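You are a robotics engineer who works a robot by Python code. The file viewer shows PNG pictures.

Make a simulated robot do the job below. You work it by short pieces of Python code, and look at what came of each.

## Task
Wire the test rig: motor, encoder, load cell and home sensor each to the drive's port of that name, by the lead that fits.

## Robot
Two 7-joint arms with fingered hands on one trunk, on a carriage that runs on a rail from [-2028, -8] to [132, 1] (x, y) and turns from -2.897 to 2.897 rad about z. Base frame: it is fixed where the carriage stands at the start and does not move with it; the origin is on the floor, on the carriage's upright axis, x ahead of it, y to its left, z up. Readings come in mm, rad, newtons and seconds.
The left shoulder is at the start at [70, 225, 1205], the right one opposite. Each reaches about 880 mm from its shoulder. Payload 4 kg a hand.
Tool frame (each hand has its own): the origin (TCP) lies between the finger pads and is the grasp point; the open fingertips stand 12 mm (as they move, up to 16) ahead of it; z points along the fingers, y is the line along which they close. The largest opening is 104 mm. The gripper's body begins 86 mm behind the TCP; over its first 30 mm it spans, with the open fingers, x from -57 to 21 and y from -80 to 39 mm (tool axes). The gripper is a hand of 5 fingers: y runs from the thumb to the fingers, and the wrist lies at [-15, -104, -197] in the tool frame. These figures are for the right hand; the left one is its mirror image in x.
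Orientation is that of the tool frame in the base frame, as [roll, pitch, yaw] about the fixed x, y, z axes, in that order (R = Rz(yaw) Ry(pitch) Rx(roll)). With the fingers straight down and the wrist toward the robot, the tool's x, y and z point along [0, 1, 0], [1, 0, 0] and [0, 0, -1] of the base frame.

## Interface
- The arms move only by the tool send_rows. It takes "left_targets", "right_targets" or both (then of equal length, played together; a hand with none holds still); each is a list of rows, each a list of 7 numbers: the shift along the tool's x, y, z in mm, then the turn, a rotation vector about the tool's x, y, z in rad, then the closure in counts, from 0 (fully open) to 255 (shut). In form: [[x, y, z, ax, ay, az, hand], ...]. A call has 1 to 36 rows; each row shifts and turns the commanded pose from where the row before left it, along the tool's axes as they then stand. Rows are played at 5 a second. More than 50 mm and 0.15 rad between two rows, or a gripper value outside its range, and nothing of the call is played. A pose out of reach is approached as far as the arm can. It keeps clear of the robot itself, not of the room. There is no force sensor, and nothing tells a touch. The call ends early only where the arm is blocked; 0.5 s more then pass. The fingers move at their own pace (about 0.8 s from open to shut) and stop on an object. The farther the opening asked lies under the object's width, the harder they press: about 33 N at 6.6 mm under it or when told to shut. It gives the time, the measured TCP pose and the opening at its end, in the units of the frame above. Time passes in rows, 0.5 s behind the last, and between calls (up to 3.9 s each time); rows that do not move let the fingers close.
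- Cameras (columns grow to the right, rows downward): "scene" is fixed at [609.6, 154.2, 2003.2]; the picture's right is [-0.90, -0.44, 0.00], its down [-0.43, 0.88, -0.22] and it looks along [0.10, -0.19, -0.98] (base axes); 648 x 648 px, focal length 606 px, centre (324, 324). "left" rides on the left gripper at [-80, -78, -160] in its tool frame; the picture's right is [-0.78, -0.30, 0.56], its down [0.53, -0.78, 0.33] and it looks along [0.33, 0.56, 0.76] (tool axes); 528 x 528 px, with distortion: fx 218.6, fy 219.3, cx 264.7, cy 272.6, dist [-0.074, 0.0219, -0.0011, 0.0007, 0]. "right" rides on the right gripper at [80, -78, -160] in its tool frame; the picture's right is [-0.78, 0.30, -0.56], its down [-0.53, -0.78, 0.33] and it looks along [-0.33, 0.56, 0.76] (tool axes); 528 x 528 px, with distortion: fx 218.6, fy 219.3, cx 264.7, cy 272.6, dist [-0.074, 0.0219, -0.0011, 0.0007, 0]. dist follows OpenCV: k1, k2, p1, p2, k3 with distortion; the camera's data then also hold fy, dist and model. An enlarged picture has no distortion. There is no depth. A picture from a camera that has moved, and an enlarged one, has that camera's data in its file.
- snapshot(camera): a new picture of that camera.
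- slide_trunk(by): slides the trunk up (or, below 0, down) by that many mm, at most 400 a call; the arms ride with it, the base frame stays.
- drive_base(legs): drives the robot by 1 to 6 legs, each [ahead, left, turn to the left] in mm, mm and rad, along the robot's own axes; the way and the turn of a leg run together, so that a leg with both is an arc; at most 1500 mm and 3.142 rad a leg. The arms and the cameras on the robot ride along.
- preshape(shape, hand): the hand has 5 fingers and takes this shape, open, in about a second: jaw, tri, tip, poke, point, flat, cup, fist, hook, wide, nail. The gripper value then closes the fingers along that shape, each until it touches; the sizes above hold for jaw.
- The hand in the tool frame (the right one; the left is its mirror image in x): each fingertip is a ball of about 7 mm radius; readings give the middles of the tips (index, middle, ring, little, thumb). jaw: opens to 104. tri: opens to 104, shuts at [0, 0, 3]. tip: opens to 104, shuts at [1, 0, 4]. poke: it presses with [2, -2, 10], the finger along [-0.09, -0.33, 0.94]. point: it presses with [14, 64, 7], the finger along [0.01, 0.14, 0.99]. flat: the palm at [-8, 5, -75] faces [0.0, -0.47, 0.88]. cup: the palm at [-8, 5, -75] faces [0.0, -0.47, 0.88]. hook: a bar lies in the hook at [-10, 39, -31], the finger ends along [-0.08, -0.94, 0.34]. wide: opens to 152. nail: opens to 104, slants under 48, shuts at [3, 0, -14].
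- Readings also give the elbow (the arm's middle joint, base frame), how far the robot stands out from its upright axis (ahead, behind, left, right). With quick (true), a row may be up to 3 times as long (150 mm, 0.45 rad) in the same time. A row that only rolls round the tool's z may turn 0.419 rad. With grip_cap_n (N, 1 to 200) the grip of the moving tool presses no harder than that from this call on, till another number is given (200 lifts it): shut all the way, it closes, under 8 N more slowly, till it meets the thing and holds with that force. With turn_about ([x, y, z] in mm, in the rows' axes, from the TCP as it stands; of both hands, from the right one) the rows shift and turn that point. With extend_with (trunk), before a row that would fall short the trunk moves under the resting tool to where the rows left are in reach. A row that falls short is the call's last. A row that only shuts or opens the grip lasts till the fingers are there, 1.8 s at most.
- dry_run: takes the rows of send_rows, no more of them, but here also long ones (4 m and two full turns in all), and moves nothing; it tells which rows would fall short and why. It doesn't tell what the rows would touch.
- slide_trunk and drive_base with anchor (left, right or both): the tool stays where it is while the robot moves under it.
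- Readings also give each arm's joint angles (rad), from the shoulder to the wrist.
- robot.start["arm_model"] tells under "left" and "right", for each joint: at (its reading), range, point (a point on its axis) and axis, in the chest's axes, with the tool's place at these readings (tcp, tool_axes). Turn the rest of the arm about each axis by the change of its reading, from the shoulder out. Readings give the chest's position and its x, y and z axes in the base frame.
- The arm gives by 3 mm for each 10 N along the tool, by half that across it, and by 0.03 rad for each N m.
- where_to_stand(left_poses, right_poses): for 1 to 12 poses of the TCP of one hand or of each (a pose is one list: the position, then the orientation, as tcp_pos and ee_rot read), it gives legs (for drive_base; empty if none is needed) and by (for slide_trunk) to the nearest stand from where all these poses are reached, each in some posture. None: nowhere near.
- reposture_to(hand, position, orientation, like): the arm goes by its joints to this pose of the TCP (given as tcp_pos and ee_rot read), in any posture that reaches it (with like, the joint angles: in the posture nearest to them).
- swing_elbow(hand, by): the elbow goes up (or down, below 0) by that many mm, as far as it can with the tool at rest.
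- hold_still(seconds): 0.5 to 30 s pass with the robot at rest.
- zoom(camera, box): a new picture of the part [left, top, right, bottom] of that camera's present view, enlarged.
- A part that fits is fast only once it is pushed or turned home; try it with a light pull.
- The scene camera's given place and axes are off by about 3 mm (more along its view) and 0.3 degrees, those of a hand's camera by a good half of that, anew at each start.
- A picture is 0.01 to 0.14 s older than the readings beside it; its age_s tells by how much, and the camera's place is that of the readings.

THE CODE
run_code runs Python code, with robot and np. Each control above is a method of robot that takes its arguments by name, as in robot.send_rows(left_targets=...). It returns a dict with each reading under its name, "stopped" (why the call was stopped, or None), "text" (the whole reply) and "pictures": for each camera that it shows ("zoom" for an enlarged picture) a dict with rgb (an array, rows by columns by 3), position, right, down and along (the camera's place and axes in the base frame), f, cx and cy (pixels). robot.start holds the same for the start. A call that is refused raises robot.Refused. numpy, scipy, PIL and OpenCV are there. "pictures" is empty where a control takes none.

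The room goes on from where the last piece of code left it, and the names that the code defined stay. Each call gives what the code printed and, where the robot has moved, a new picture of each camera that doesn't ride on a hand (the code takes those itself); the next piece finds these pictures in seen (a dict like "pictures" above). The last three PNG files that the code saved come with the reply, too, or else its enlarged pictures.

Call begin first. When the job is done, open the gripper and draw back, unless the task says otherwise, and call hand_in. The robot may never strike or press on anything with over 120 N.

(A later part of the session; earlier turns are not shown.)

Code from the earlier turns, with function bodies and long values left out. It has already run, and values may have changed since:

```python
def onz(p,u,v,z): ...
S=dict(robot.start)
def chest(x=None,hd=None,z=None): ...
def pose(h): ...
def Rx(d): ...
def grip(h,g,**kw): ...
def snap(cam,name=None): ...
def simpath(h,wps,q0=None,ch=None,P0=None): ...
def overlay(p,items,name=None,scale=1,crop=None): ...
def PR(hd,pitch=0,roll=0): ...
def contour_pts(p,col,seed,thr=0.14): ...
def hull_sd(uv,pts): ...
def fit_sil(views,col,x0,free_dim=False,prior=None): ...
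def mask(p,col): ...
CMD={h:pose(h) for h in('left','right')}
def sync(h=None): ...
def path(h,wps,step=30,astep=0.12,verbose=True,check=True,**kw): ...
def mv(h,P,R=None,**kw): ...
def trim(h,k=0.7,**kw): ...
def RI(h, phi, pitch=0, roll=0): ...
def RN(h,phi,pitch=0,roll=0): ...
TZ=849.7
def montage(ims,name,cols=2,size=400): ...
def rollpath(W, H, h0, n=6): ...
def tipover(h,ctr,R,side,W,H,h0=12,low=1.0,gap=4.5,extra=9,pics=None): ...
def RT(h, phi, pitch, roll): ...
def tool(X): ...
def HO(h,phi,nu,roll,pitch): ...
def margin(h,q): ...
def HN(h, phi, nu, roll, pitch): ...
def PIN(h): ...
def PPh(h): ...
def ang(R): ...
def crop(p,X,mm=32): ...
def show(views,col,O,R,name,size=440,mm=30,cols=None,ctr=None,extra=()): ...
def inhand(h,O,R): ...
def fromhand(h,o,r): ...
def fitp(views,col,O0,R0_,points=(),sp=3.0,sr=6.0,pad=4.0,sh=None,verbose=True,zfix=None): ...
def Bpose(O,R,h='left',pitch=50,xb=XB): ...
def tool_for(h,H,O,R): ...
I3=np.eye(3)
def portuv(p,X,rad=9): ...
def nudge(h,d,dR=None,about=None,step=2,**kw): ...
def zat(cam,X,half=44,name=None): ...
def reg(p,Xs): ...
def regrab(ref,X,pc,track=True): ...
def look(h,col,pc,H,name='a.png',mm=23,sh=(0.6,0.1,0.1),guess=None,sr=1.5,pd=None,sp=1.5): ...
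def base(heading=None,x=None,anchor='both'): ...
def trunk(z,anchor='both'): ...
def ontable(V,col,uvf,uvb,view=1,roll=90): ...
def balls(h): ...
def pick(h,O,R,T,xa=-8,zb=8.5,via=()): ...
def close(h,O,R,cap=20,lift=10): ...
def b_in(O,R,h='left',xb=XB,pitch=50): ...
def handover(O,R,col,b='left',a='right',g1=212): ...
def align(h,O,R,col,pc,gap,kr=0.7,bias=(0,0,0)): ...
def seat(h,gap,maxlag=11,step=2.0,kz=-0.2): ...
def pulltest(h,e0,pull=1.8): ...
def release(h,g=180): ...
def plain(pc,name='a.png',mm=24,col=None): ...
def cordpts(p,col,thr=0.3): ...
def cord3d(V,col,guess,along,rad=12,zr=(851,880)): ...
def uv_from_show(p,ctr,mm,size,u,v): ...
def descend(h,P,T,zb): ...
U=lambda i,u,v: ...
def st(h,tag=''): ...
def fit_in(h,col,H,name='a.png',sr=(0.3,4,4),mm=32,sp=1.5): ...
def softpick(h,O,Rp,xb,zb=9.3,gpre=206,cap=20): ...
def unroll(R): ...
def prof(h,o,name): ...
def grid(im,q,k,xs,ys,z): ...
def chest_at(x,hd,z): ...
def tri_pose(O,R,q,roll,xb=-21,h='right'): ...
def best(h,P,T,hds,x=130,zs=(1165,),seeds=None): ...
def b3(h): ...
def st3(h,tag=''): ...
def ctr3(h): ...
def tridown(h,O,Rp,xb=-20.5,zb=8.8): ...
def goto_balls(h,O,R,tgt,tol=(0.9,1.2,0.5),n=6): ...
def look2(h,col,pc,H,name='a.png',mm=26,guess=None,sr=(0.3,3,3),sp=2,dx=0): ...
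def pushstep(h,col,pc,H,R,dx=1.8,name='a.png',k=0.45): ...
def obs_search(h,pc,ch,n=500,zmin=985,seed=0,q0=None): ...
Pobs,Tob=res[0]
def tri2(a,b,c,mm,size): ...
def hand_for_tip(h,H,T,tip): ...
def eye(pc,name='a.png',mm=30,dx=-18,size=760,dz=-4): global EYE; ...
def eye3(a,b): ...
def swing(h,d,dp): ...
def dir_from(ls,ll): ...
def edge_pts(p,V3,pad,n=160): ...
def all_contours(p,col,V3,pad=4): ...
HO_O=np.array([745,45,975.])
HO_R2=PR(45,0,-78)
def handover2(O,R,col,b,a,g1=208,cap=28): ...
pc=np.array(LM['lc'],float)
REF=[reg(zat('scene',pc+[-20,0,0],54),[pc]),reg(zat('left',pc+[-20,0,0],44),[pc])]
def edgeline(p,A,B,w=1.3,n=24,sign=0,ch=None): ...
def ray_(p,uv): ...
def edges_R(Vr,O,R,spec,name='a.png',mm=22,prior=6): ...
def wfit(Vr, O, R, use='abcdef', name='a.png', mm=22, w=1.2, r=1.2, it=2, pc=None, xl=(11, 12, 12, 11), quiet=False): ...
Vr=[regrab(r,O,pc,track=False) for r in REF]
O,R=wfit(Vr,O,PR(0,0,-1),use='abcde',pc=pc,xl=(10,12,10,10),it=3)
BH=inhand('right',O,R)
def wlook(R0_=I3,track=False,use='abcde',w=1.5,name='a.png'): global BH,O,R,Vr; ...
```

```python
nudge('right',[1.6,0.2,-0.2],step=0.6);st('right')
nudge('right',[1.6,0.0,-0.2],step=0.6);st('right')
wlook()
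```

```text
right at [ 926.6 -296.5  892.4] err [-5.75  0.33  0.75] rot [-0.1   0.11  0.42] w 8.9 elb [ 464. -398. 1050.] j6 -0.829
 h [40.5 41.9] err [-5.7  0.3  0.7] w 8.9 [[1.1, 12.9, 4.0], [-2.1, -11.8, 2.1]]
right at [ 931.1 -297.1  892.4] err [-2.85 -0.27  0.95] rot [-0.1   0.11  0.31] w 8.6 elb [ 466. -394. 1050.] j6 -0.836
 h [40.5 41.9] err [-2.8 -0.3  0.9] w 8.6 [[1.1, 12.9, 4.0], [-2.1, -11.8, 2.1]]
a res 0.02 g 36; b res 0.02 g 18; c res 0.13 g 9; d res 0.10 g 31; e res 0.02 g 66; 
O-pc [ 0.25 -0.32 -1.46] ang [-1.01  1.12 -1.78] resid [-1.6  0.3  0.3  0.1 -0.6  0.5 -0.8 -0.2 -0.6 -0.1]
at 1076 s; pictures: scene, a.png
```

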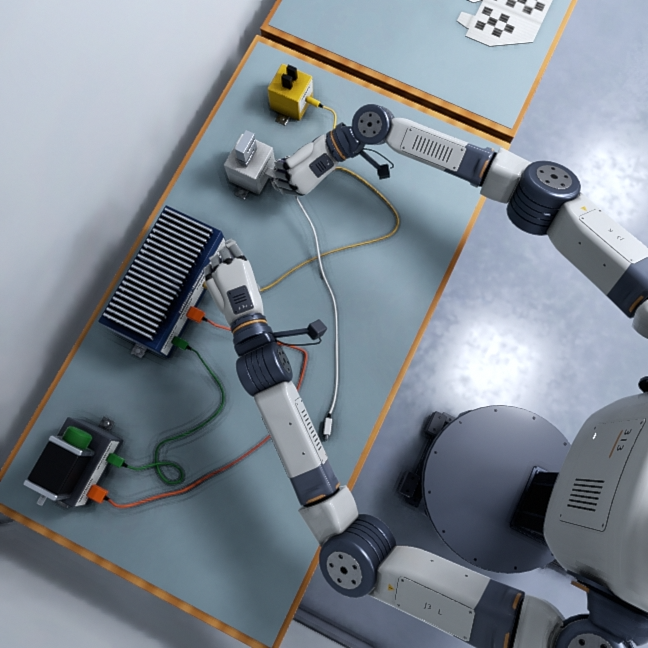

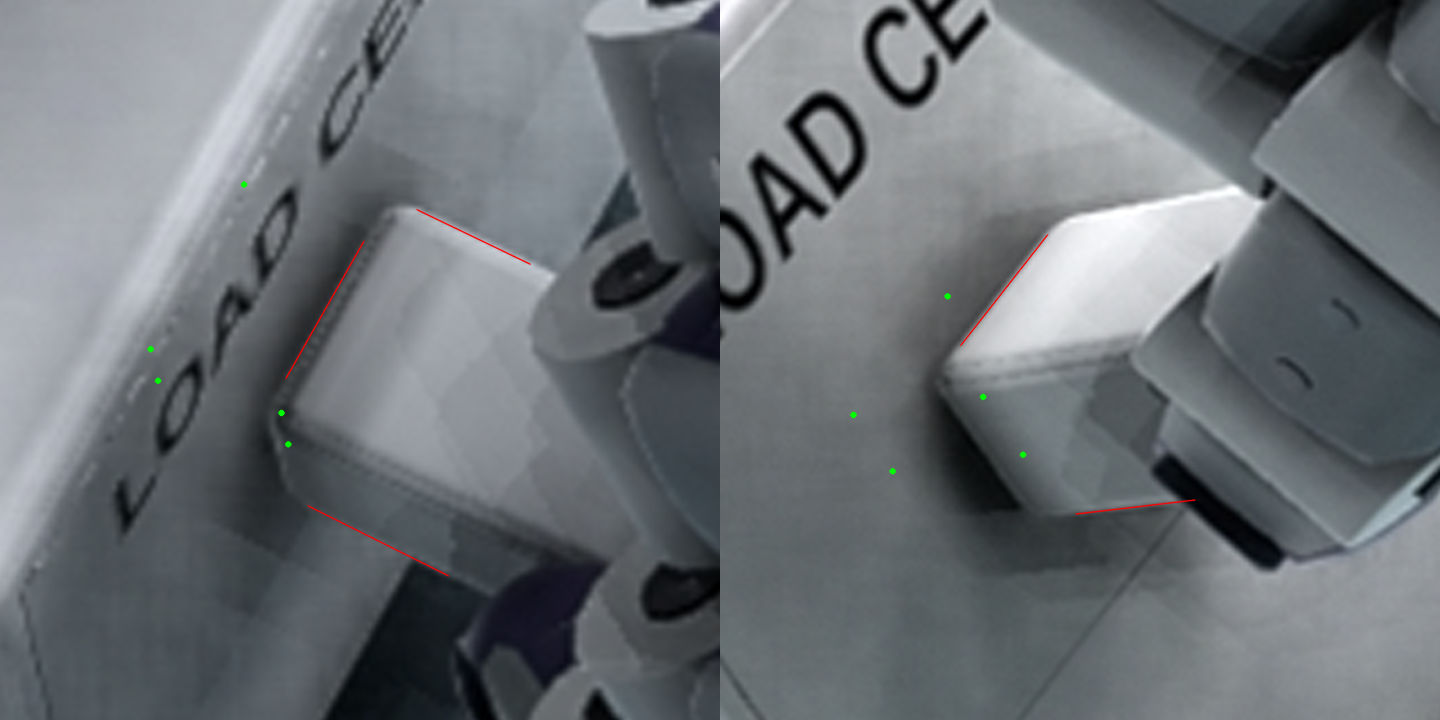

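```python
nudge('right',[1.6,0.0,-0.2],step=0.6);st('right')
nudge('right',[1.0,0.0,0],step=0.6);st('right')
pulltest('right',np.array([0,0,0.3]));st('right')
wlook()
```

```text
right at [ 931.3 -297.4  892.1] err [-4.25 -0.57  0.85] rot [0.01 0.1  0.21] w 8.6 elb [ 469. -394. 1051.] j6 -0.84
 h [40.2 42.2] err [-4.2 -0.6  0.8] w 8.6 [[1.1, 12.9, 4.0], [-3.2, -12.4, 2.3]]
right at [ 931.5 -297.4  892.1] err [-5.05 -0.57  0.85] rot [-0.03  0.1   0.34] w 8.6 elb [ 466. -390. 1053.] j6 -0.843
 h [40.2 42.2] err [-5.  -0.6  0.8] w 8.6 [[1.1, 12.9, 4.0], [-3.2, -12.4, 2.3]]
 unloaded at [ 930.7 -297.6  892. ] err [ 0.2 -0.2 -0.1]
 pulled: moved [-1.5  1.1 -1.2] err [ 0.8  1.1 -1.2]
 h [39.3 41.7] err [-0.9  0.6 -0.6] w 7.5 [[1.1, 12.9, 4.0], [-3.8, -11.4, 2.4]]
a res 0.02 g 35; b res 0.04 g 29; c res 0.15 g 6; d res 0.22 g 31; e res 0.02 g 64; 
O-pc [-0.99  0.21 -0.08] ang [ 0.72  2.99 -2.92] resid [-1.4  0.3  0.3  0.  -0.6  0.8 -0.9 -0.3 -0.6 -0.1]
at 1081 s; pictures: scene, a.png
```

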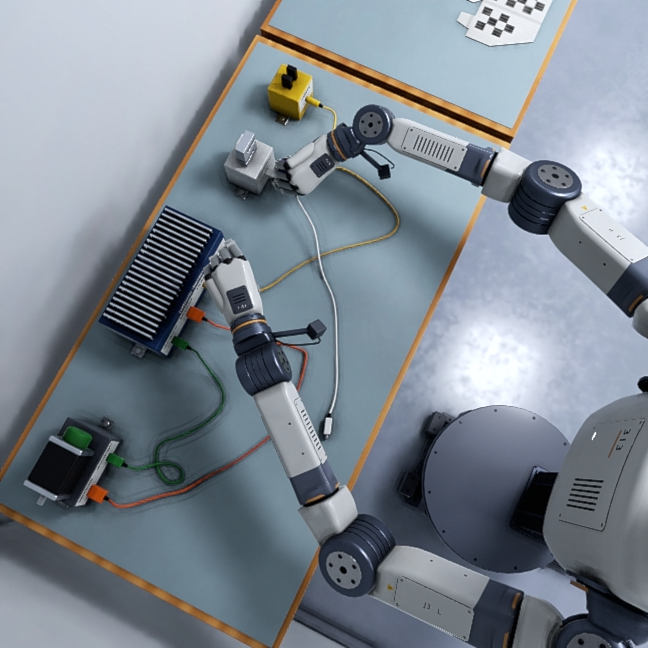

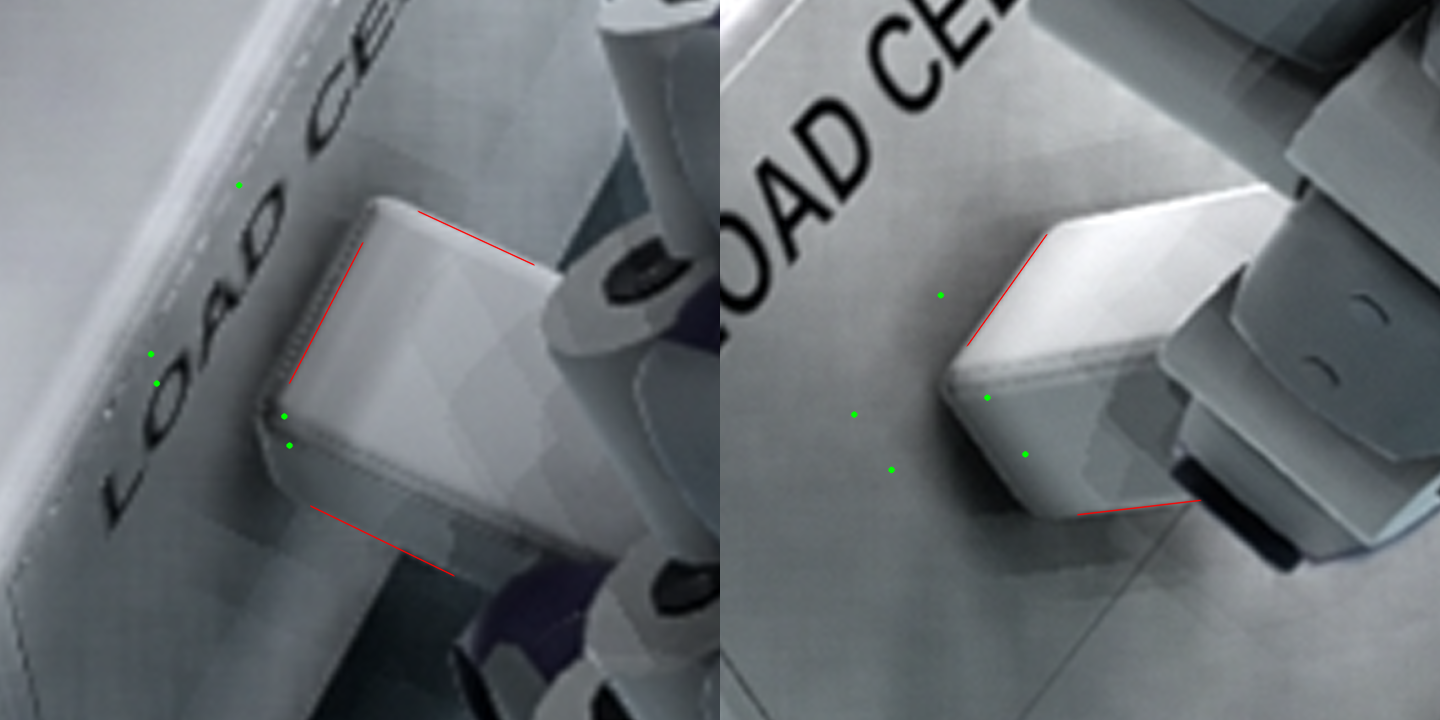

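```python
nudge('right',[3.0,0.0,0.2],step=0.8);st('right')
e=pose('right')[0]-CMD['right'][0]
nudge('right',[e[0]+0.3,0,0],step=0.8);st('right')
release('right',180)
Vr=[regrab(r,pc,pc,track=False) for r in REF]
O,R=wfit(Vr,pc+[0,0,0],I3,use='abcdef',pc=pc,xl=(26,26,26,26),it=2,w=0.9,mm=30)
```

```text
right at [ 929.7 -298.9  892. ] err [-3.5 -1.3  0.1] rot [0.07 0.03 0.24] w 7.6 elb [ 467. -392. 1049.] j6 -0.838
 h [40.2 42.2] err [-3.5 -1.3  0.1] w 7.6 [[1.1, 12.9, 4.0], [-3.0, -11.2, 2.1]]
right at [ 929.3 -298.9  891.8] err [-0.7 -1.3 -0.1] rot [ 0.02 -0.08  0.14] w 7.8 elb [ 463. -398. 1049.] j6 -0.827
 h [39.9 41.7] err [-0.7 -1.3 -0.1] w 7.8 [[1.1, 12.9, 4.0], [-2.9, -11.1, 2.5]]
right width 34.4 [[0.1, 23.1, 3.4], [-8.6, -4.7, -48.3], [-25.0, -6.4, -55.2], [-37.5, -7.7, -64.4], [0.0, -23.8, 3.5]]
right at [ 882.8 -299.8  973.6] err [-0.74 -0.26 -1.22] rot [-0.04 -0.01  0.11] w 34.4 elb [ 422. -463. 1087.] j6 -0.749
a res 0.01 g 65; b res 0.01 g 22; c res 0.08 g 26; d res 0.18 g 31; e res 0.03 g 58; f res 0.10 g 33; 
O-pc [-0.89  0.04  0.03] ang [-0.2   0.35 -2.24] resid [-1.1  0.5  0.   0.2 -1.1  0.5  0.3 -0.5 -0.  -0.4  0.3 -0.2]
at 1087 s; pictures: scene, a.png
```

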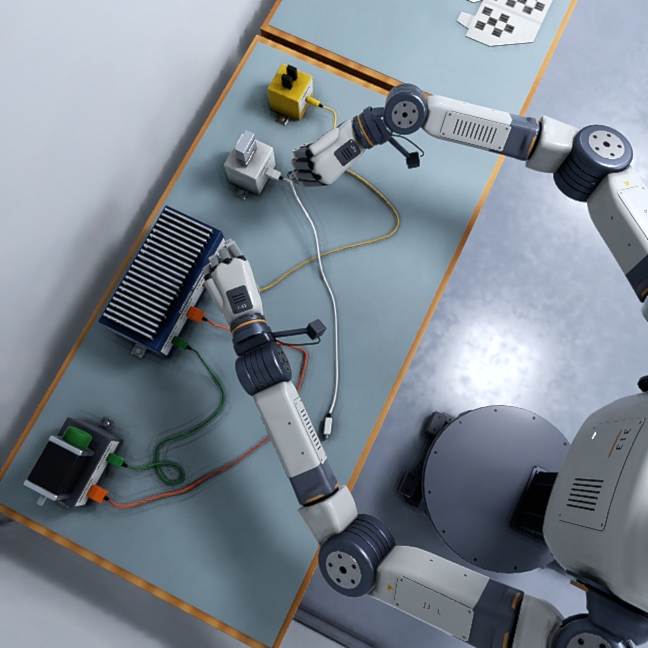

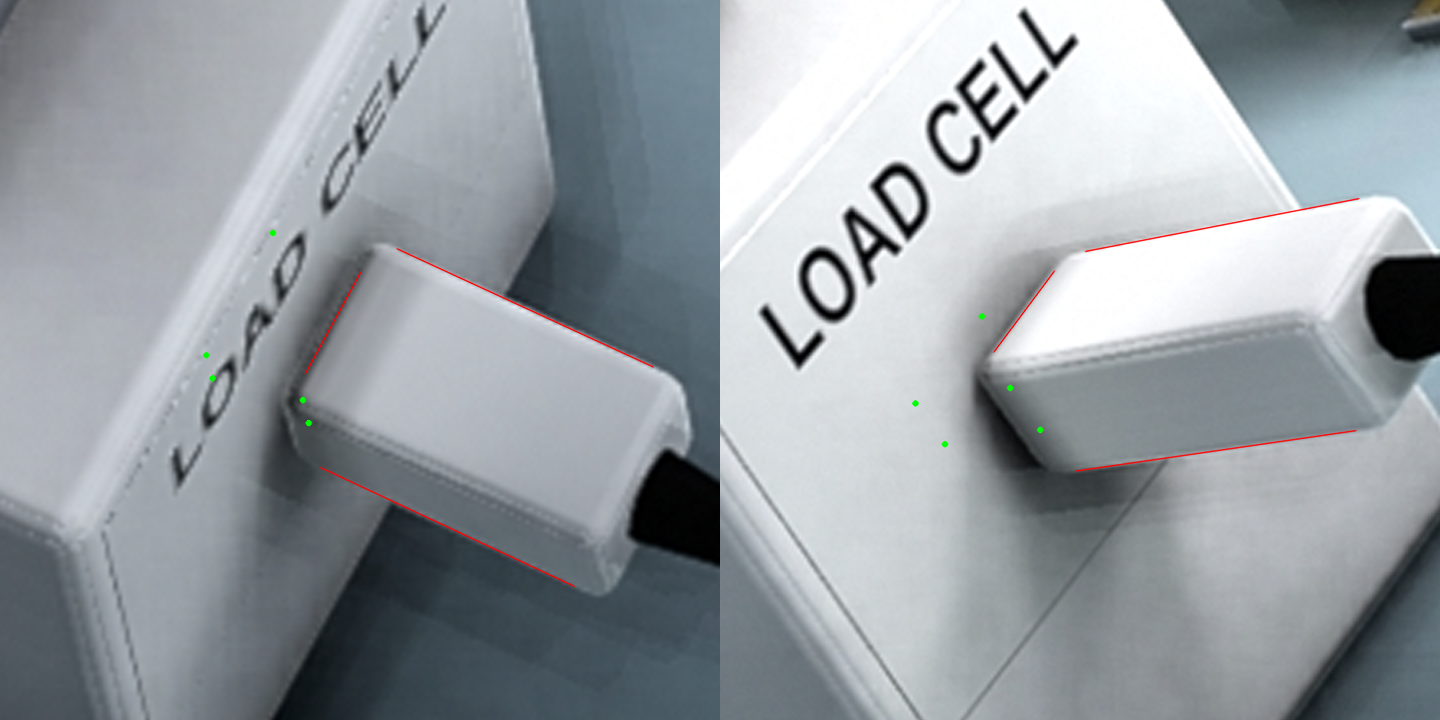

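```python
path('right',[(np.array([800,-320,1050.]),None),(np.array([740,-300,1080.]),HN('right',-30,0,-10,30))])
path('left',[(np.array([820,60,1060.]),Tob),(np.array([720,200,1040.]),HN('left',90,0,0,10))])
p=snap('scene');X=onz(p,328,428,TZ+8) if False else None
import inspect;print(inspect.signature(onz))
```

```text
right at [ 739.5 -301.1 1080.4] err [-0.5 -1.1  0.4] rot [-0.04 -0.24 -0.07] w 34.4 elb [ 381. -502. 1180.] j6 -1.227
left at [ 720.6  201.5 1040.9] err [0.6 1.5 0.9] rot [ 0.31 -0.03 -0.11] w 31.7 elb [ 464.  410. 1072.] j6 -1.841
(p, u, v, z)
at 1093 s; pictures: scene
```

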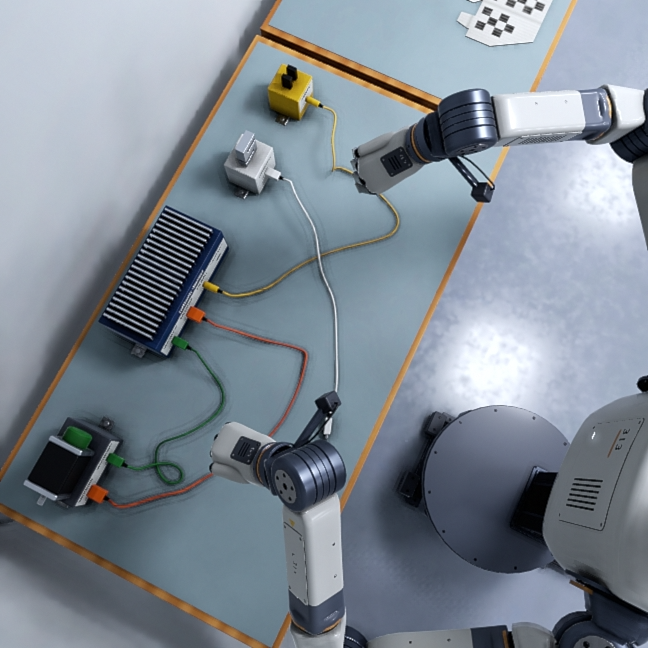

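```python
path('left',[(np.array([760,270,1040.]),HN('left',60,0,0,10))])
p=snap('scene');X=onz(p,328,428,TZ+8);print(X)
V=[zat('scene',X,54),zat('left',X,44),zat('right',X,44)]
show(V,'white',None,None,'a.png',size=520,mm=45,ctr=X)
print(pose('left'),S['left_joint angles'])
```

```text
left at [ 760.5  271.7 1041. ] err [0.5 1.7 1. ] rot [ 0.09 -0.48  0.04] w 31.7 elb [ 427.  456. 1068.] j6 -1.485
[627.05 101.63 857.7 ]
(array([ 760.5,  271.7, 1041. ]), array([[ 0.49,  0.87,  0.09],
       [ 0.85, -0.5 ,  0.15],
       [ 0.18,  0.01, -0.98]])) [1.185, 0.787, -0.73, 1.625, 1.072, -1.485, 0.005]
at 1095 s; pictures: scene, a.png
```

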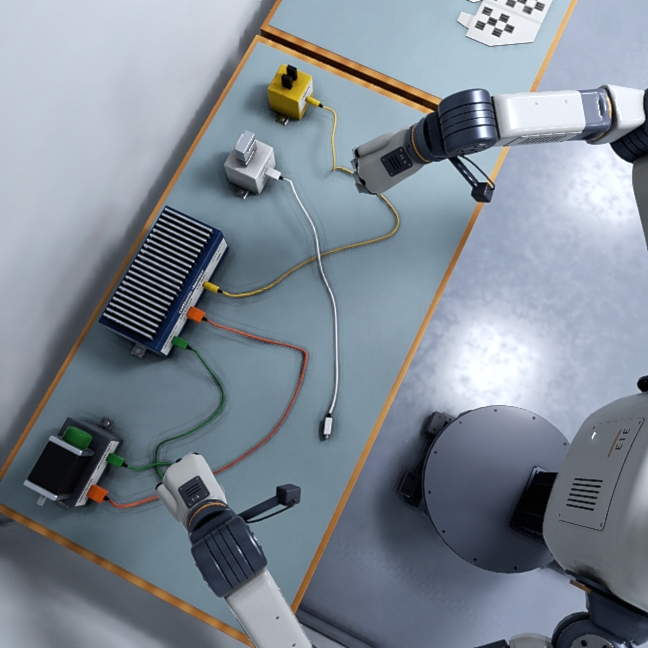

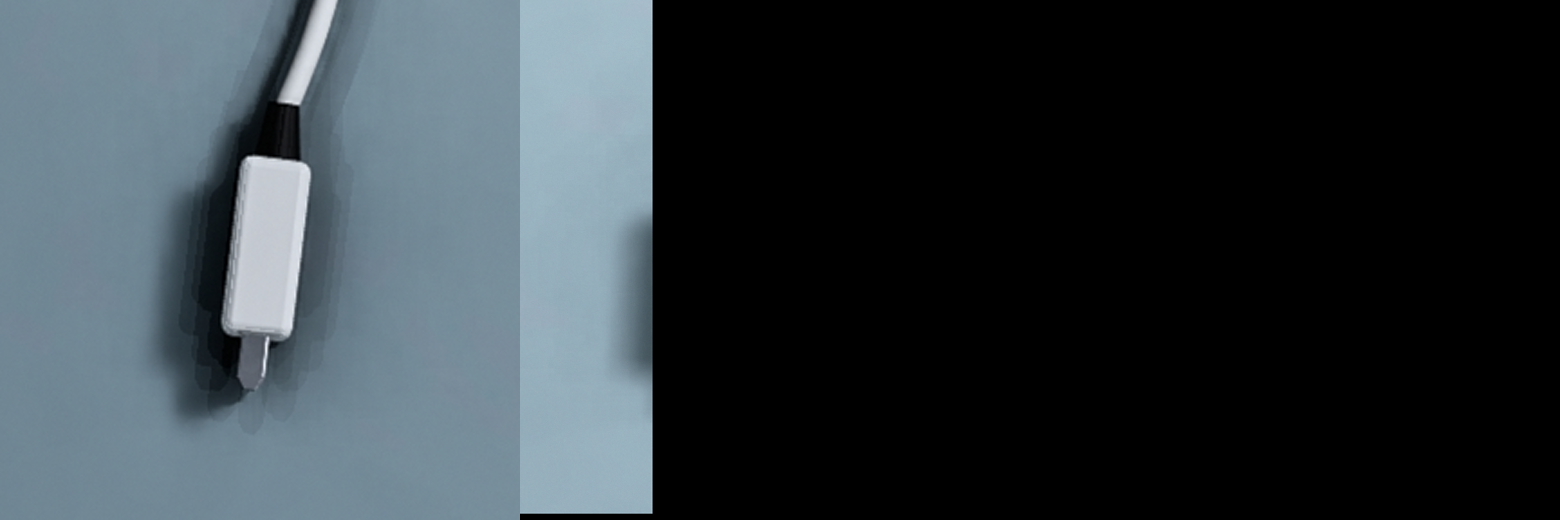

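```python
O=X+[-4,13,0];R=PR(110,0,-90)
O,R,V2=fitp(V[:1],'white',O,R,sh=[0.01],sp=4,sr=[0.3,0.3,8],zfix=TZ+8)
O,R,V2=fitp(V[:1],'white',O,R,sh=[0.01],sp=4,sr=[0.3,8,0.3],zfix=TZ+8)
show(V2,'white',O,R,'a.png',size=600,mm=36)
hd=np.degrees(np.arctan2(R[1,0],R[0,0]));print(O,hd)
for (x,h,z) in((120,0,1155),(120,0,1190),(60,0,1190),(60,0,1155),(0,0,1190)):
  for pit in(-20,-10,0):
    T=HN('left',hd,0,0,pit);s=simpath('left',[(O+[0,0,100],T),(O,T)],ch=chest(x,np.radians(h),z));print(x,h,z,pit,s['err'],s['elb'].round(),s['elb_ymax'],margin('left',s['q']))
```

```text
plug [622.01 113.48 857.7 ] hd,pitch,roll [109.72  -0.26 -90.03] d [-1.04 -1.15  0.   -0.03  0.28  0.26] shifts [ 0. -0.] sd [0.1  0.12 0.2  0.29 0.25 1.31]
plug [622.2  113.55 857.7 ] hd,pitch,roll [108.94  -0.27 -90.04] d [ 0.19  0.06  0.   -0.01  0.78  0.01] shifts [-0. -0.] sd [0.12 0.11 0.2  0.29 0.4  0.29]
[622.2  113.55 857.7 ] 108.94476573510138
120 0 1155 -20 0.0 [351. 420. 927.] 458 [1.72 1.06 1.73 0.31 2.53 0.47 1.55]
120 0 1155 -10 0.0 [386. 401. 939.] 455 [1.85 0.99 1.63 0.36 2.53 0.29 1.58]
120 0 1155 0 0.0 [ 440.  401. 1005.] 451 [1.96 1.   1.29 0.43 2.37 0.21 1.43]
120 0 1190 -20 0.0 [332. 416. 946.] 461 [1.63 1.04 1.74 0.36 2.61 0.55 1.57]
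120 0 1190 -10 0.0 [367. 399. 957.] 458 [1.76 0.99 1.63 0.4  2.61 0.36 1.6 ]
120 0 1190 0 0.0 [416. 392. 997.] 454 [1.99 0.97 1.38 0.47 2.52 0.23 1.52]
60 0 1190 -20 0.0 [301. 394. 949.] 431 [1.72 0.96 1.77 0.56 2.55 0.62 1.66]
60 0 1190 -10 0.0 [331. 379. 963.] 428 [1.83 0.92 1.66 0.61 2.57 0.45 1.69]
60 0 1190 0 0.0 [358. 359. 975.] 425 [1.93 0.86 1.57 0.67 2.59 0.3  1.74]
60 0 1155 -20 0.0 [317. 399. 929.] 428 [1.8  0.98 1.77 0.52 2.49 0.54 1.65]
60 0 1155 -10 0.0 [346. 383. 944.] 425 [1.91 0.93 1.66 0.57 2.5  0.38 1.68]
60 0 1155 0 0.0 [372. 362. 958.] 422 [2.   0.86 1.57 0.63 2.52 0.23 1.73]
0 0 1190 -20 0.0 [272. 371. 958.] 397 [1.82 0.89 1.78 0.78 2.51 0.7  1.75]
0 0 1190 -10 0.0 [298. 357. 974.] 392 [1.92 0.84 1.68 0.83 2.54 0.55 1.78]
0 0 1190 0 0.0 [321. 337. 989.] 390 [2.01 0.79 1.59 0.9  2.57 0.41 1.82]
at 1095 s; pictures: a.png
```

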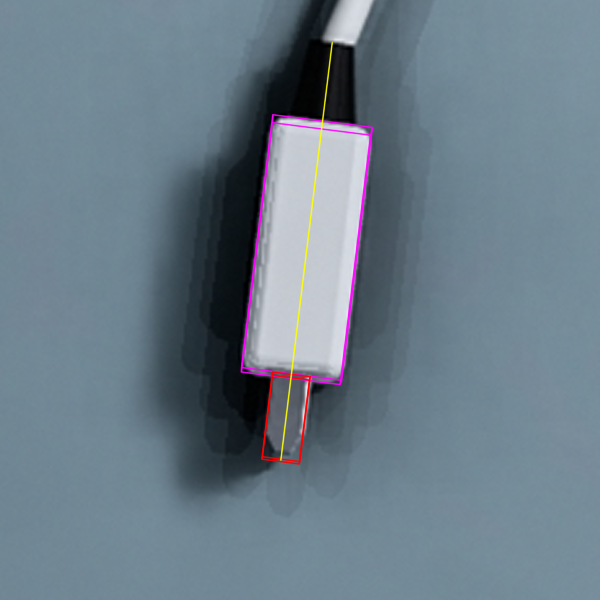

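```python
_simpath0=simpath if '_simpath0' not in globals() else _simpath0
def simpath(h,wps,q0=None,ch=None,P0=None):
    s=_simpath0(h,wps,q0,ch,P0)
    if s['elb'][0]<420 and s['elb_zmin']>900: s['elb_zmin_true']=s['elb_zmin'];s['elb_zmin']=max(960,s['elb_zmin'])
    return s
trunk(1192)
W2O,W2R=O.copy(),PR(hd,0,-90)
T=HN('left',hd,0,0,-20)
grip('left',198,grip_cap_n=200)
tgt=W2O+W2R@[-7.5,0,0];tgt[2]=TZ+9.6;P=tgt-T@PPh('left')
path('left',[(P+[40,60,130],HN('left',90,0,0,-8)),(P+[0,0,50],T)])
trim('left')
V=[zat('scene',W2O,54),zat('left',W2O,50)]
O,R,V2=fitp(V,'white',W2O,W2R,sh=[0.8,0.3],sp=2,sr=[0.3,2,0.3],zfix=TZ+8);show(V2,'white',O,R,'a.png',size=600,mm=40)
print(O-W2O,'cam',pose('left')[0]+pose('left')[1]@[-80,-78,-160])
```

```text
chest [121.1, -0.1, 1191.4] elbows [416.5, 458.6, 1094.7] [380.2, -508.5, 1206.3]
left width 20.5 [[-0.9, 18.3, 3.8], [8.2, -2.8, -47.0], [25.0, -6.5, -55.6], [36.5, -7.4, -62.6], [-0.2, -19.5, 2.2]]
left at [622.3 110.2 911.2] err [-1.66  1.79 -0.86] rot [ 0.14 -0.39 -0.11] w 21.8 elb [361. 420. 970.] j6 -1.581
left at [624.7 108.2 910.9] err [ 0.74 -0.21 -1.16] rot [-0.06  0.18  0.08] w 21.8 elb [366. 416. 970.] j6 -1.585
plug [623.11 112.67 857.75] hd,pitch,roll [108.83   0.02 -89.9 ] d [ 0.91 -0.88  0.04  0.1   0.11 -0.02] shifts [ 0.41  1.19  0.11 -0.18] sd [0.3  0.29 0.2  0.28 0.31 0.28]
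[ 0.91 -0.88  0.04] cam [ 558.2    63.63 1088.87]
at 1100 s; pictures: scene, a.png
```

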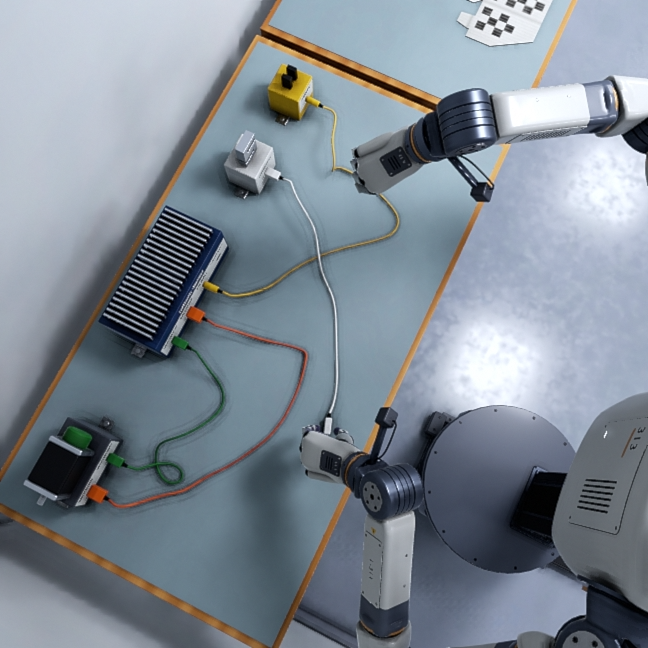

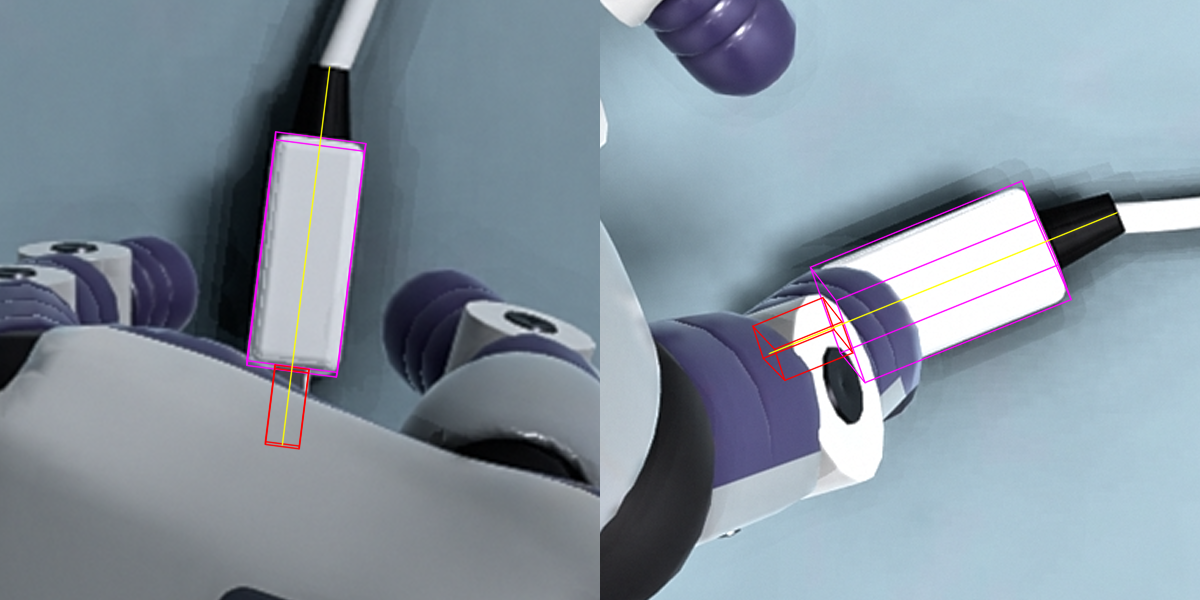

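```python
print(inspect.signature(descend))
W2O=W2O+0.6*(O-W2O);W2O[2]=TZ+8
P=pick('left',W2O,W2R,T,xa=-7.5,zb=9.6);st('left')
V=[zat('scene',W2O,54),zat('left',W2O,50)]
show(V,'white',W2O,W2R,'a.png',size=600,mm=36)
```

```text
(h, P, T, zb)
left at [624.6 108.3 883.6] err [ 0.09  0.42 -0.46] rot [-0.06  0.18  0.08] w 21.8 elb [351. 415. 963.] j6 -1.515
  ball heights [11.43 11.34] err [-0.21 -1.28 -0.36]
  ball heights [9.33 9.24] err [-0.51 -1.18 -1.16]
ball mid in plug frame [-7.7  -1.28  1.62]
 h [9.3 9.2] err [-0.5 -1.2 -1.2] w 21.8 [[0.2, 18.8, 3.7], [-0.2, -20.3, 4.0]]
at 1104 s; pictures: scene, a.png
```

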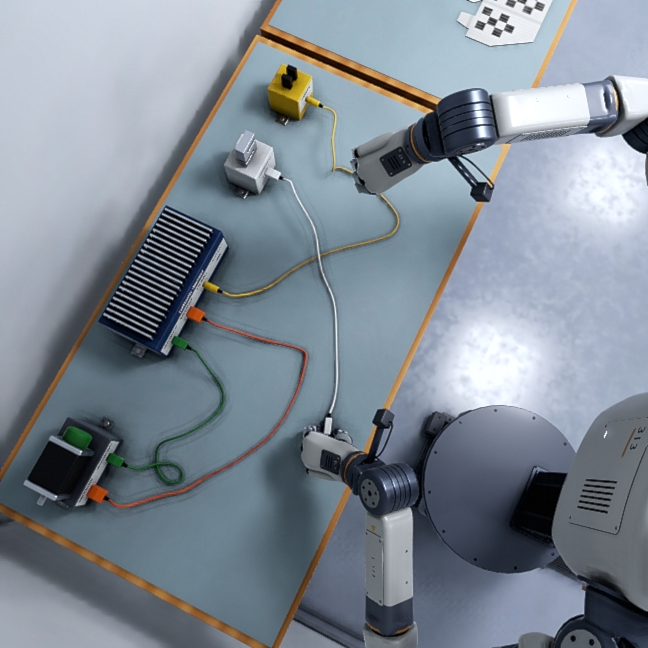

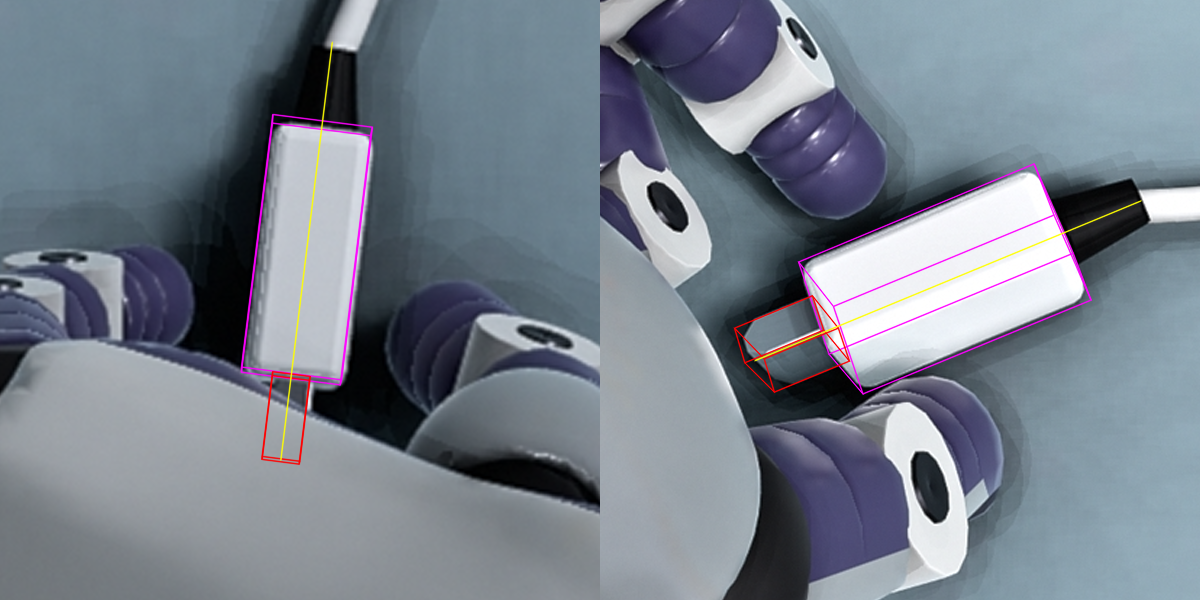

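```python
grip('left',255,grip_cap_n=6);st('left','6N')
H=close('left',W2O,W2R,cap=18);st('left')
O,R=fromhand('left',*H)
V=[zat('scene',O,54),zat('left',O,50)]
O,R,V2=fitp(V,'white',O,R,sh=[0.8,0.3],sp=2,sr=[4,4,4]);show(V2,'white',O,R,'a.png',size=600,mm=36)
print('balls',(R.T@(balls('left')-O).T).T.round(1).tolist())
```

```text
left width 8.4 [[-2.1, 9.4, 4.2], [8.7, -2.9, -49.6], [25.0, -6.3, -58.1], [35.8, -7.8, -64.3], [0.1, -13.1, 3.2]]
6N h [9.7 9.9] err [-0.5 -1.1 -1.2] w 8.4 [[-2.1, 9.4, 4.2], [0.1, -13.1, 3.2]]
left width 6.0 [[-0.9, 7.6, 3.9], [8.3, -2.7, -57.5], [23.8, -7.3, -62.9], [35.7, -6.3, -68.1], [0.8, -12.4, 2.7]]
left at [624.7 106.6 872.8] err [ 0.19 -1.28 -0.96] rot [-0.02  0.08  0.06] w 5.1 elb [348. 420. 962.] j6 -1.484
[[-0.9, 7.6, 3.9], [8.4, -1.9, -58.0], [24.1, -5.6, -65.8], [37.3, -5.7, -71.3], [0.8, -12.4, 2.7]]
 h [19.7 20.3] err [ 0.2 -1.3 -1. ] w 5.1 [[-0.9, 7.6, 3.9], [0.8, -12.4, 2.7]]
plug [622.27 112.25 868.38] hd,pitch,roll [105.72   1.06 -89.69] d [ 1.92  0.39  0.47  0.28  3.22 -1.07] shifts [-0.32  1.41  0.18 -0.1 ] sd [0.4  0.31 0.82 0.58 0.48 0.91]
balls [[-7.8, -1.2, -8.5], [-6.9, -1.7, 11.6]]
at 1108 s; pictures: scene, a.png
```

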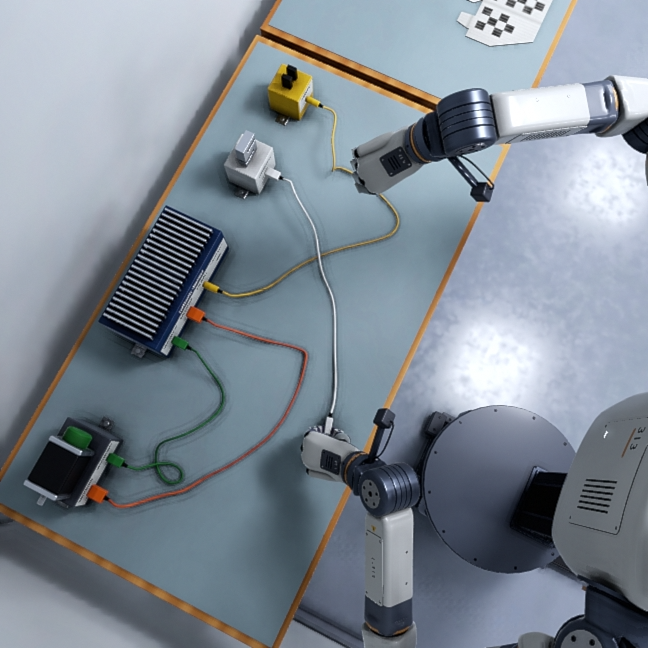

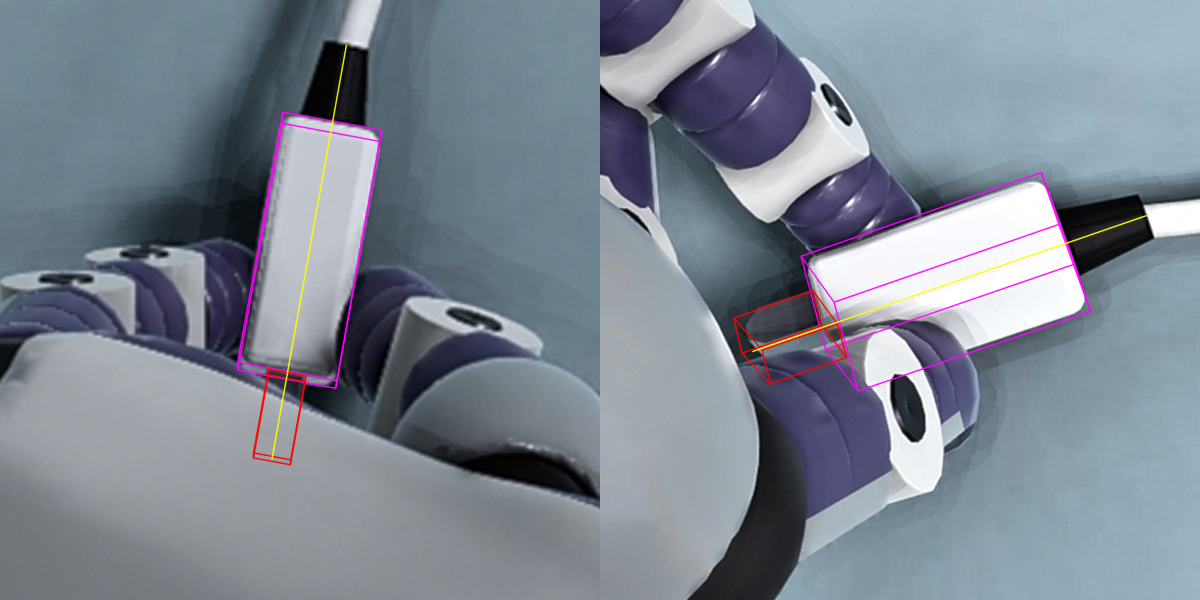

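```python
AH=inhand('left',O,R)
W=[tool_for('left',AH,[650,92,900],PR(100,0,-90)),tool_for('left',AH,[700,65,945],PR(75,0,-85)),tool_for('left',AH,HO_O,HO_R2)]
s=simpath('left',W);print(s,margin('left',s['q']))
path('left',[W[0]+(8,),W[1]+(10,)],astep=0.06);st('left')
O,R=fromhand('left',*AH)
V=[zat('scene',O,54),zat('left',O,50)]
O,R,V2=fitp(V,'white',O,R,sh=[0.8,0.3],sp=2,sr=[4,4,4]);show(V2,'white',O,R,'a.png',size=600,mm=36)
print('balls',(R.T@(balls('left')-O).T).T.round(1).tolist())
```

```text
{'err': np.float64(0.0), 'elb_ymax': 411, 'elb_zmin': 967, 'wr_ymax': 159, 'elb': array([ 495.48,  311.  , 1069.77]), 'q': array([ 1.14,  0.3 , -0.81,  1.22,  1.25, -1.51,  0.11])} [1.82 0.7  1.75 1.19 1.61 0.5  2.89]
left at [698.9  57.9 948.5] err [-0.68 -0.99 -0.95] rot [ 0.2   0.32 -0.04] w 5.0 elb [ 434.  382. 1014.] j6 -1.358
 h [94.5 97.1] err [-0.7 -1.  -1. ] w 5.0 [[-0.8, 8.3, 4.1], [0.8, -12.4, 2.7]]
plug [699.05  63.8  944.37] hd,pitch,roll [ 76.44   1.45 -83.7 ] d [-0.25 -0.23  0.31  0.96 -1.61 -1.19] shifts [-0.62  0.26  0.1   0.01] sd [0.4  0.3  0.99 0.74 0.53 1.04]
balls [[-7.7, -1.0, -9.2], [-6.3, -1.3, 11.6]]
at 1111 s; pictures: scene, a.png
```

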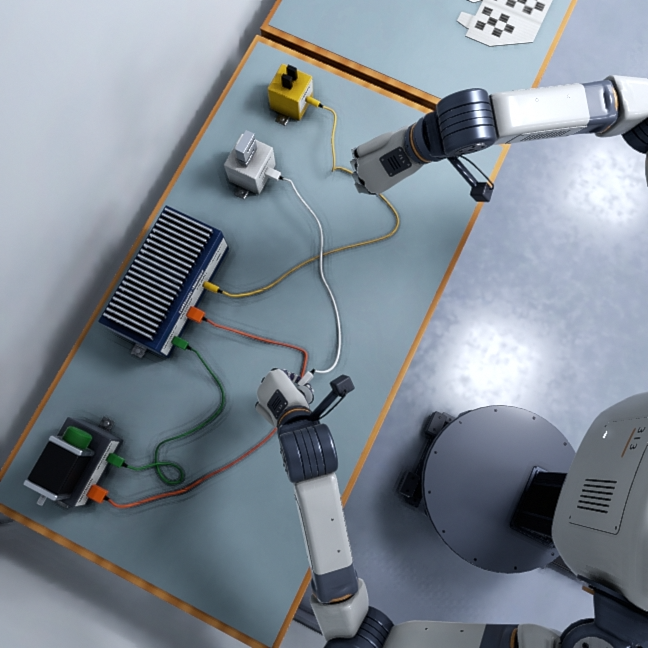

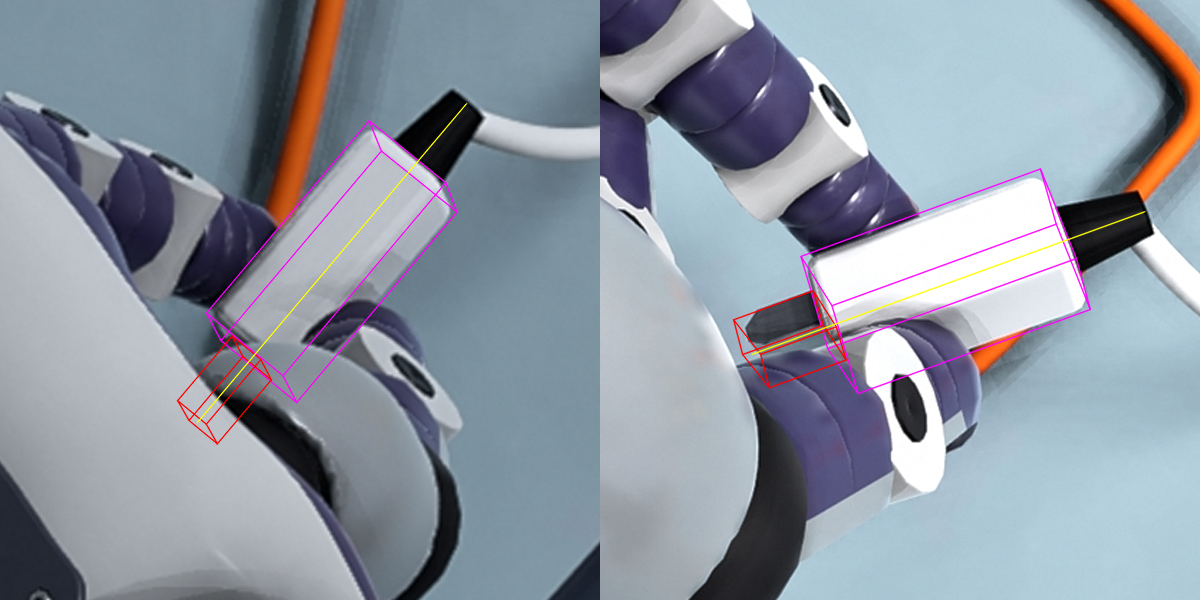

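```python
AH=inhand('left',O,R)
path('left',[tool_for('left',AH,HO_O,HO_R2)+(10,)],astep=0.06);trim('left');st('left')
O,R=fromhand('left',*AH)
Pb,Tb=Bpose(O,R,'right')
Wr=[(np.array([700,-200,1080.]),HN('right',-30,0,-10,30)),(Pb-Tb[:,2]*120+[0,0,30],Tb)]
s=simpath('right',Wr);print(s,margin('right',s['q']))
V=[zat('scene',O,54),zat('left',O,50)]
O,R,V2=fitp(V,'white',O,R,sh=[0.8,0.3],sp=2,sr=[4,4,4]);show(V2,'white',O,R,'a.png',size=600,mm=36)
print('balls',(R.T@(balls('left')-O).T).T.round(1).tolist())
snap('left','b.png');
```

```text
left at [741.6  38.3 976.8] err [-0.57 -1.52 -2.33] rot [ 0.39  0.06 -0.03] w 5.0 elb [ 495.  315. 1072.] j6 -1.478
left at [742.   41.7 978.4] err [-0.17  1.88 -0.73] rot [-0.06 -0.33 -0.09] w 5.1 elb [ 495.  317. 1076.] j6 -1.475
 h [123.7 129.4] err [-0.2  1.9 -0.7] w 5.1 [[-0.8, 8.3, 4.1], [-0.4, -12.1, 1.8]]
{'err': np.float64(0.0), 'elb_ymax': -284, 'elb_zmin': 1211, 'wr_ymax': 1, 'elb': array([ 517.31, -284.47, 1263.98]), 'q': array([ 1.8 ,  0.23, -1.91,  2.22,  0.77, -1.42, -0.99])} [1.17 0.63 0.65 0.3  2.09 0.59 2.01]
plug [744.16  45.85 974.89] hd,pitch,roll [ 45.89   4.8  -75.8 ] d [-0.7  -1.02  0.6   2.52 -1.98 -4.28] shifts [-1.22 -0.13  0.2  -0.  ] sd [0.34 0.33 1.12 0.94 0.65 1.22]
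balls [[-6.7, -1.3, -8.8], [-5.3, -1.9, 11.6]]
at 1114 s; pictures: scene, a.png, b.png
```

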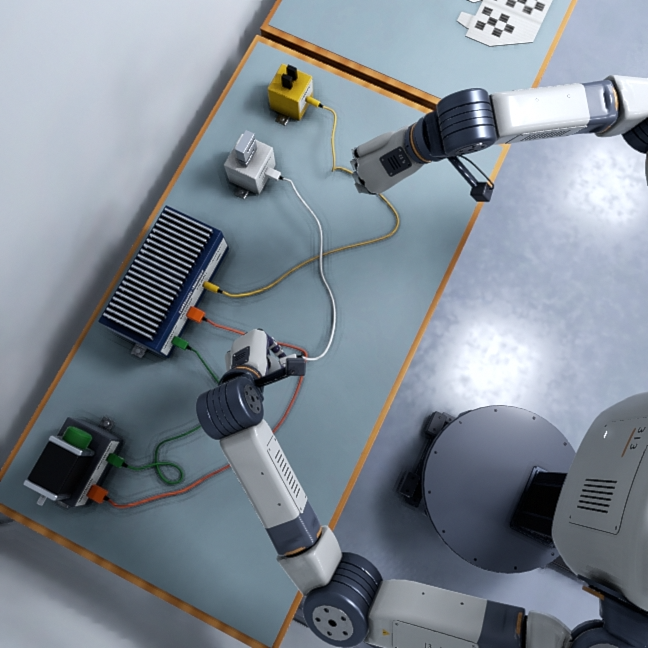

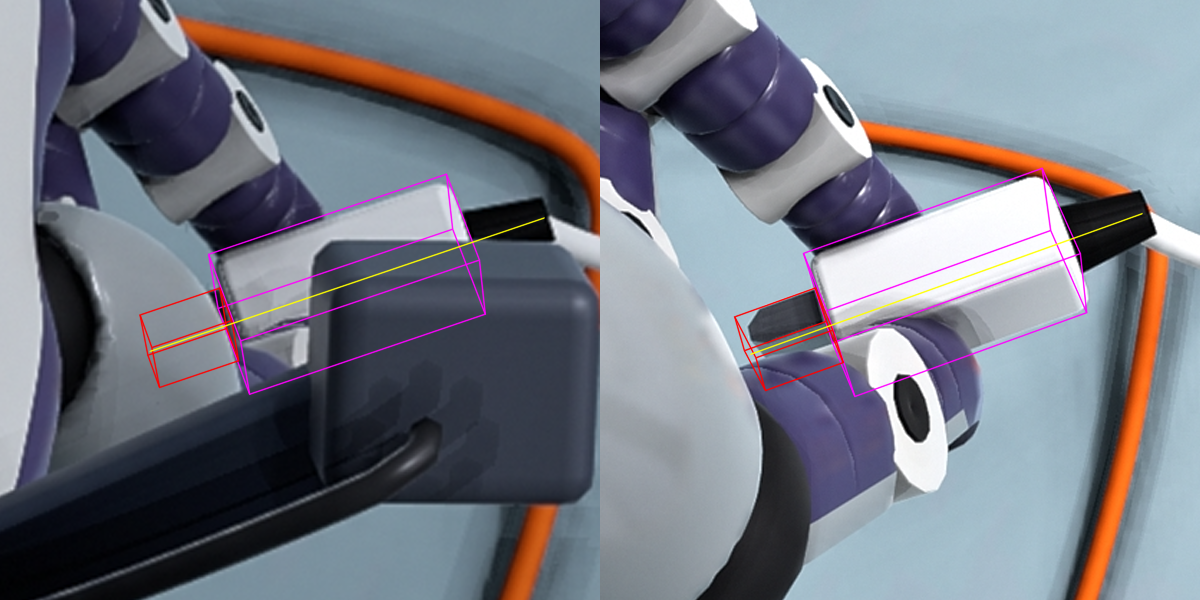

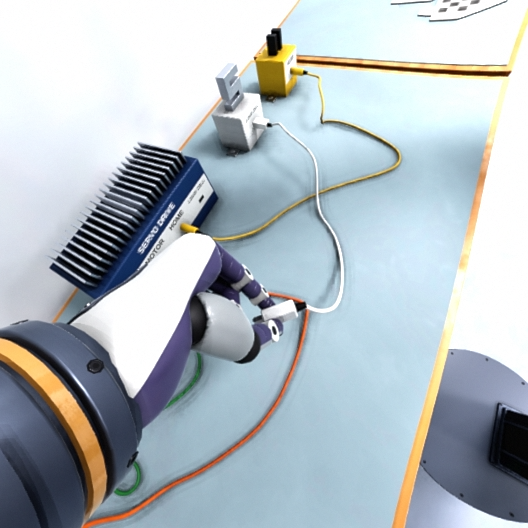

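```python
AH=inhand('left',O,R)
O,R=fromhand('left',*AH);Rt=PR(45.9,2.5,-77)
Pb,Tb=Bpose(O,Rt,'right')
path('right',[(np.array([700,-200,1080.]),HN('right',-30,0,-10,30)),(Pb-Tb[:,2]*120+[0,0,30],Tb)])
path('right',[(Pb-Tb[:,2]*40+[0,6,20],Tb,12)]);trim('right')
V=[zat('left',O,50),zat('right',O,50),zat('scene',O,54)]
O,R,V2=fitp(V,'white',O,R,sh=[0.3,0.8,1.0],sp=2,sr=[4,4,4]);show(V2,'white',O,R,'a.png',size=520,mm=45)
print('balls',(R.T@(balls('left')-O).T).T.round(1).tolist())
snap('left','b.png');
```

```text
right at [ 607.    17.5 1016.4] err [-0.1   1.04 -1.42] rot [-0.3  -0.16  0.05] w 34.4 elb [ 515. -297. 1254.] j6 -1.403
right at [686.7  32.2 996.6] err [ 0.66  0.28 -2.34] rot [-0.25 -0.16 -0.01] w 34.4 elb [ 518. -293. 1240.] j6 -1.203
right at [685.1  31.1 998.2] err [-0.94 -0.82 -0.74] rot [ 0.14  0.05 -0.03] w 34.4 elb [ 517. -294. 1242.] j6 -1.199
plug [743.87  45.13 974.73] hd,pitch,roll [ 44.85  -0.1  -75.49] d [-0.3  -0.72 -0.15  0.27  2.22  4.49] shifts [ 0.24  0.23 -1.95  0.16 -1.86  0.43] sd [0.31 0.3  0.67 0.7  0.37 0.51]
balls [[-6.2, -1.0, -8.9], [-5.6, -1.6, 11.7]]
at 1121 s; pictures: scene, a.png, b.png
```

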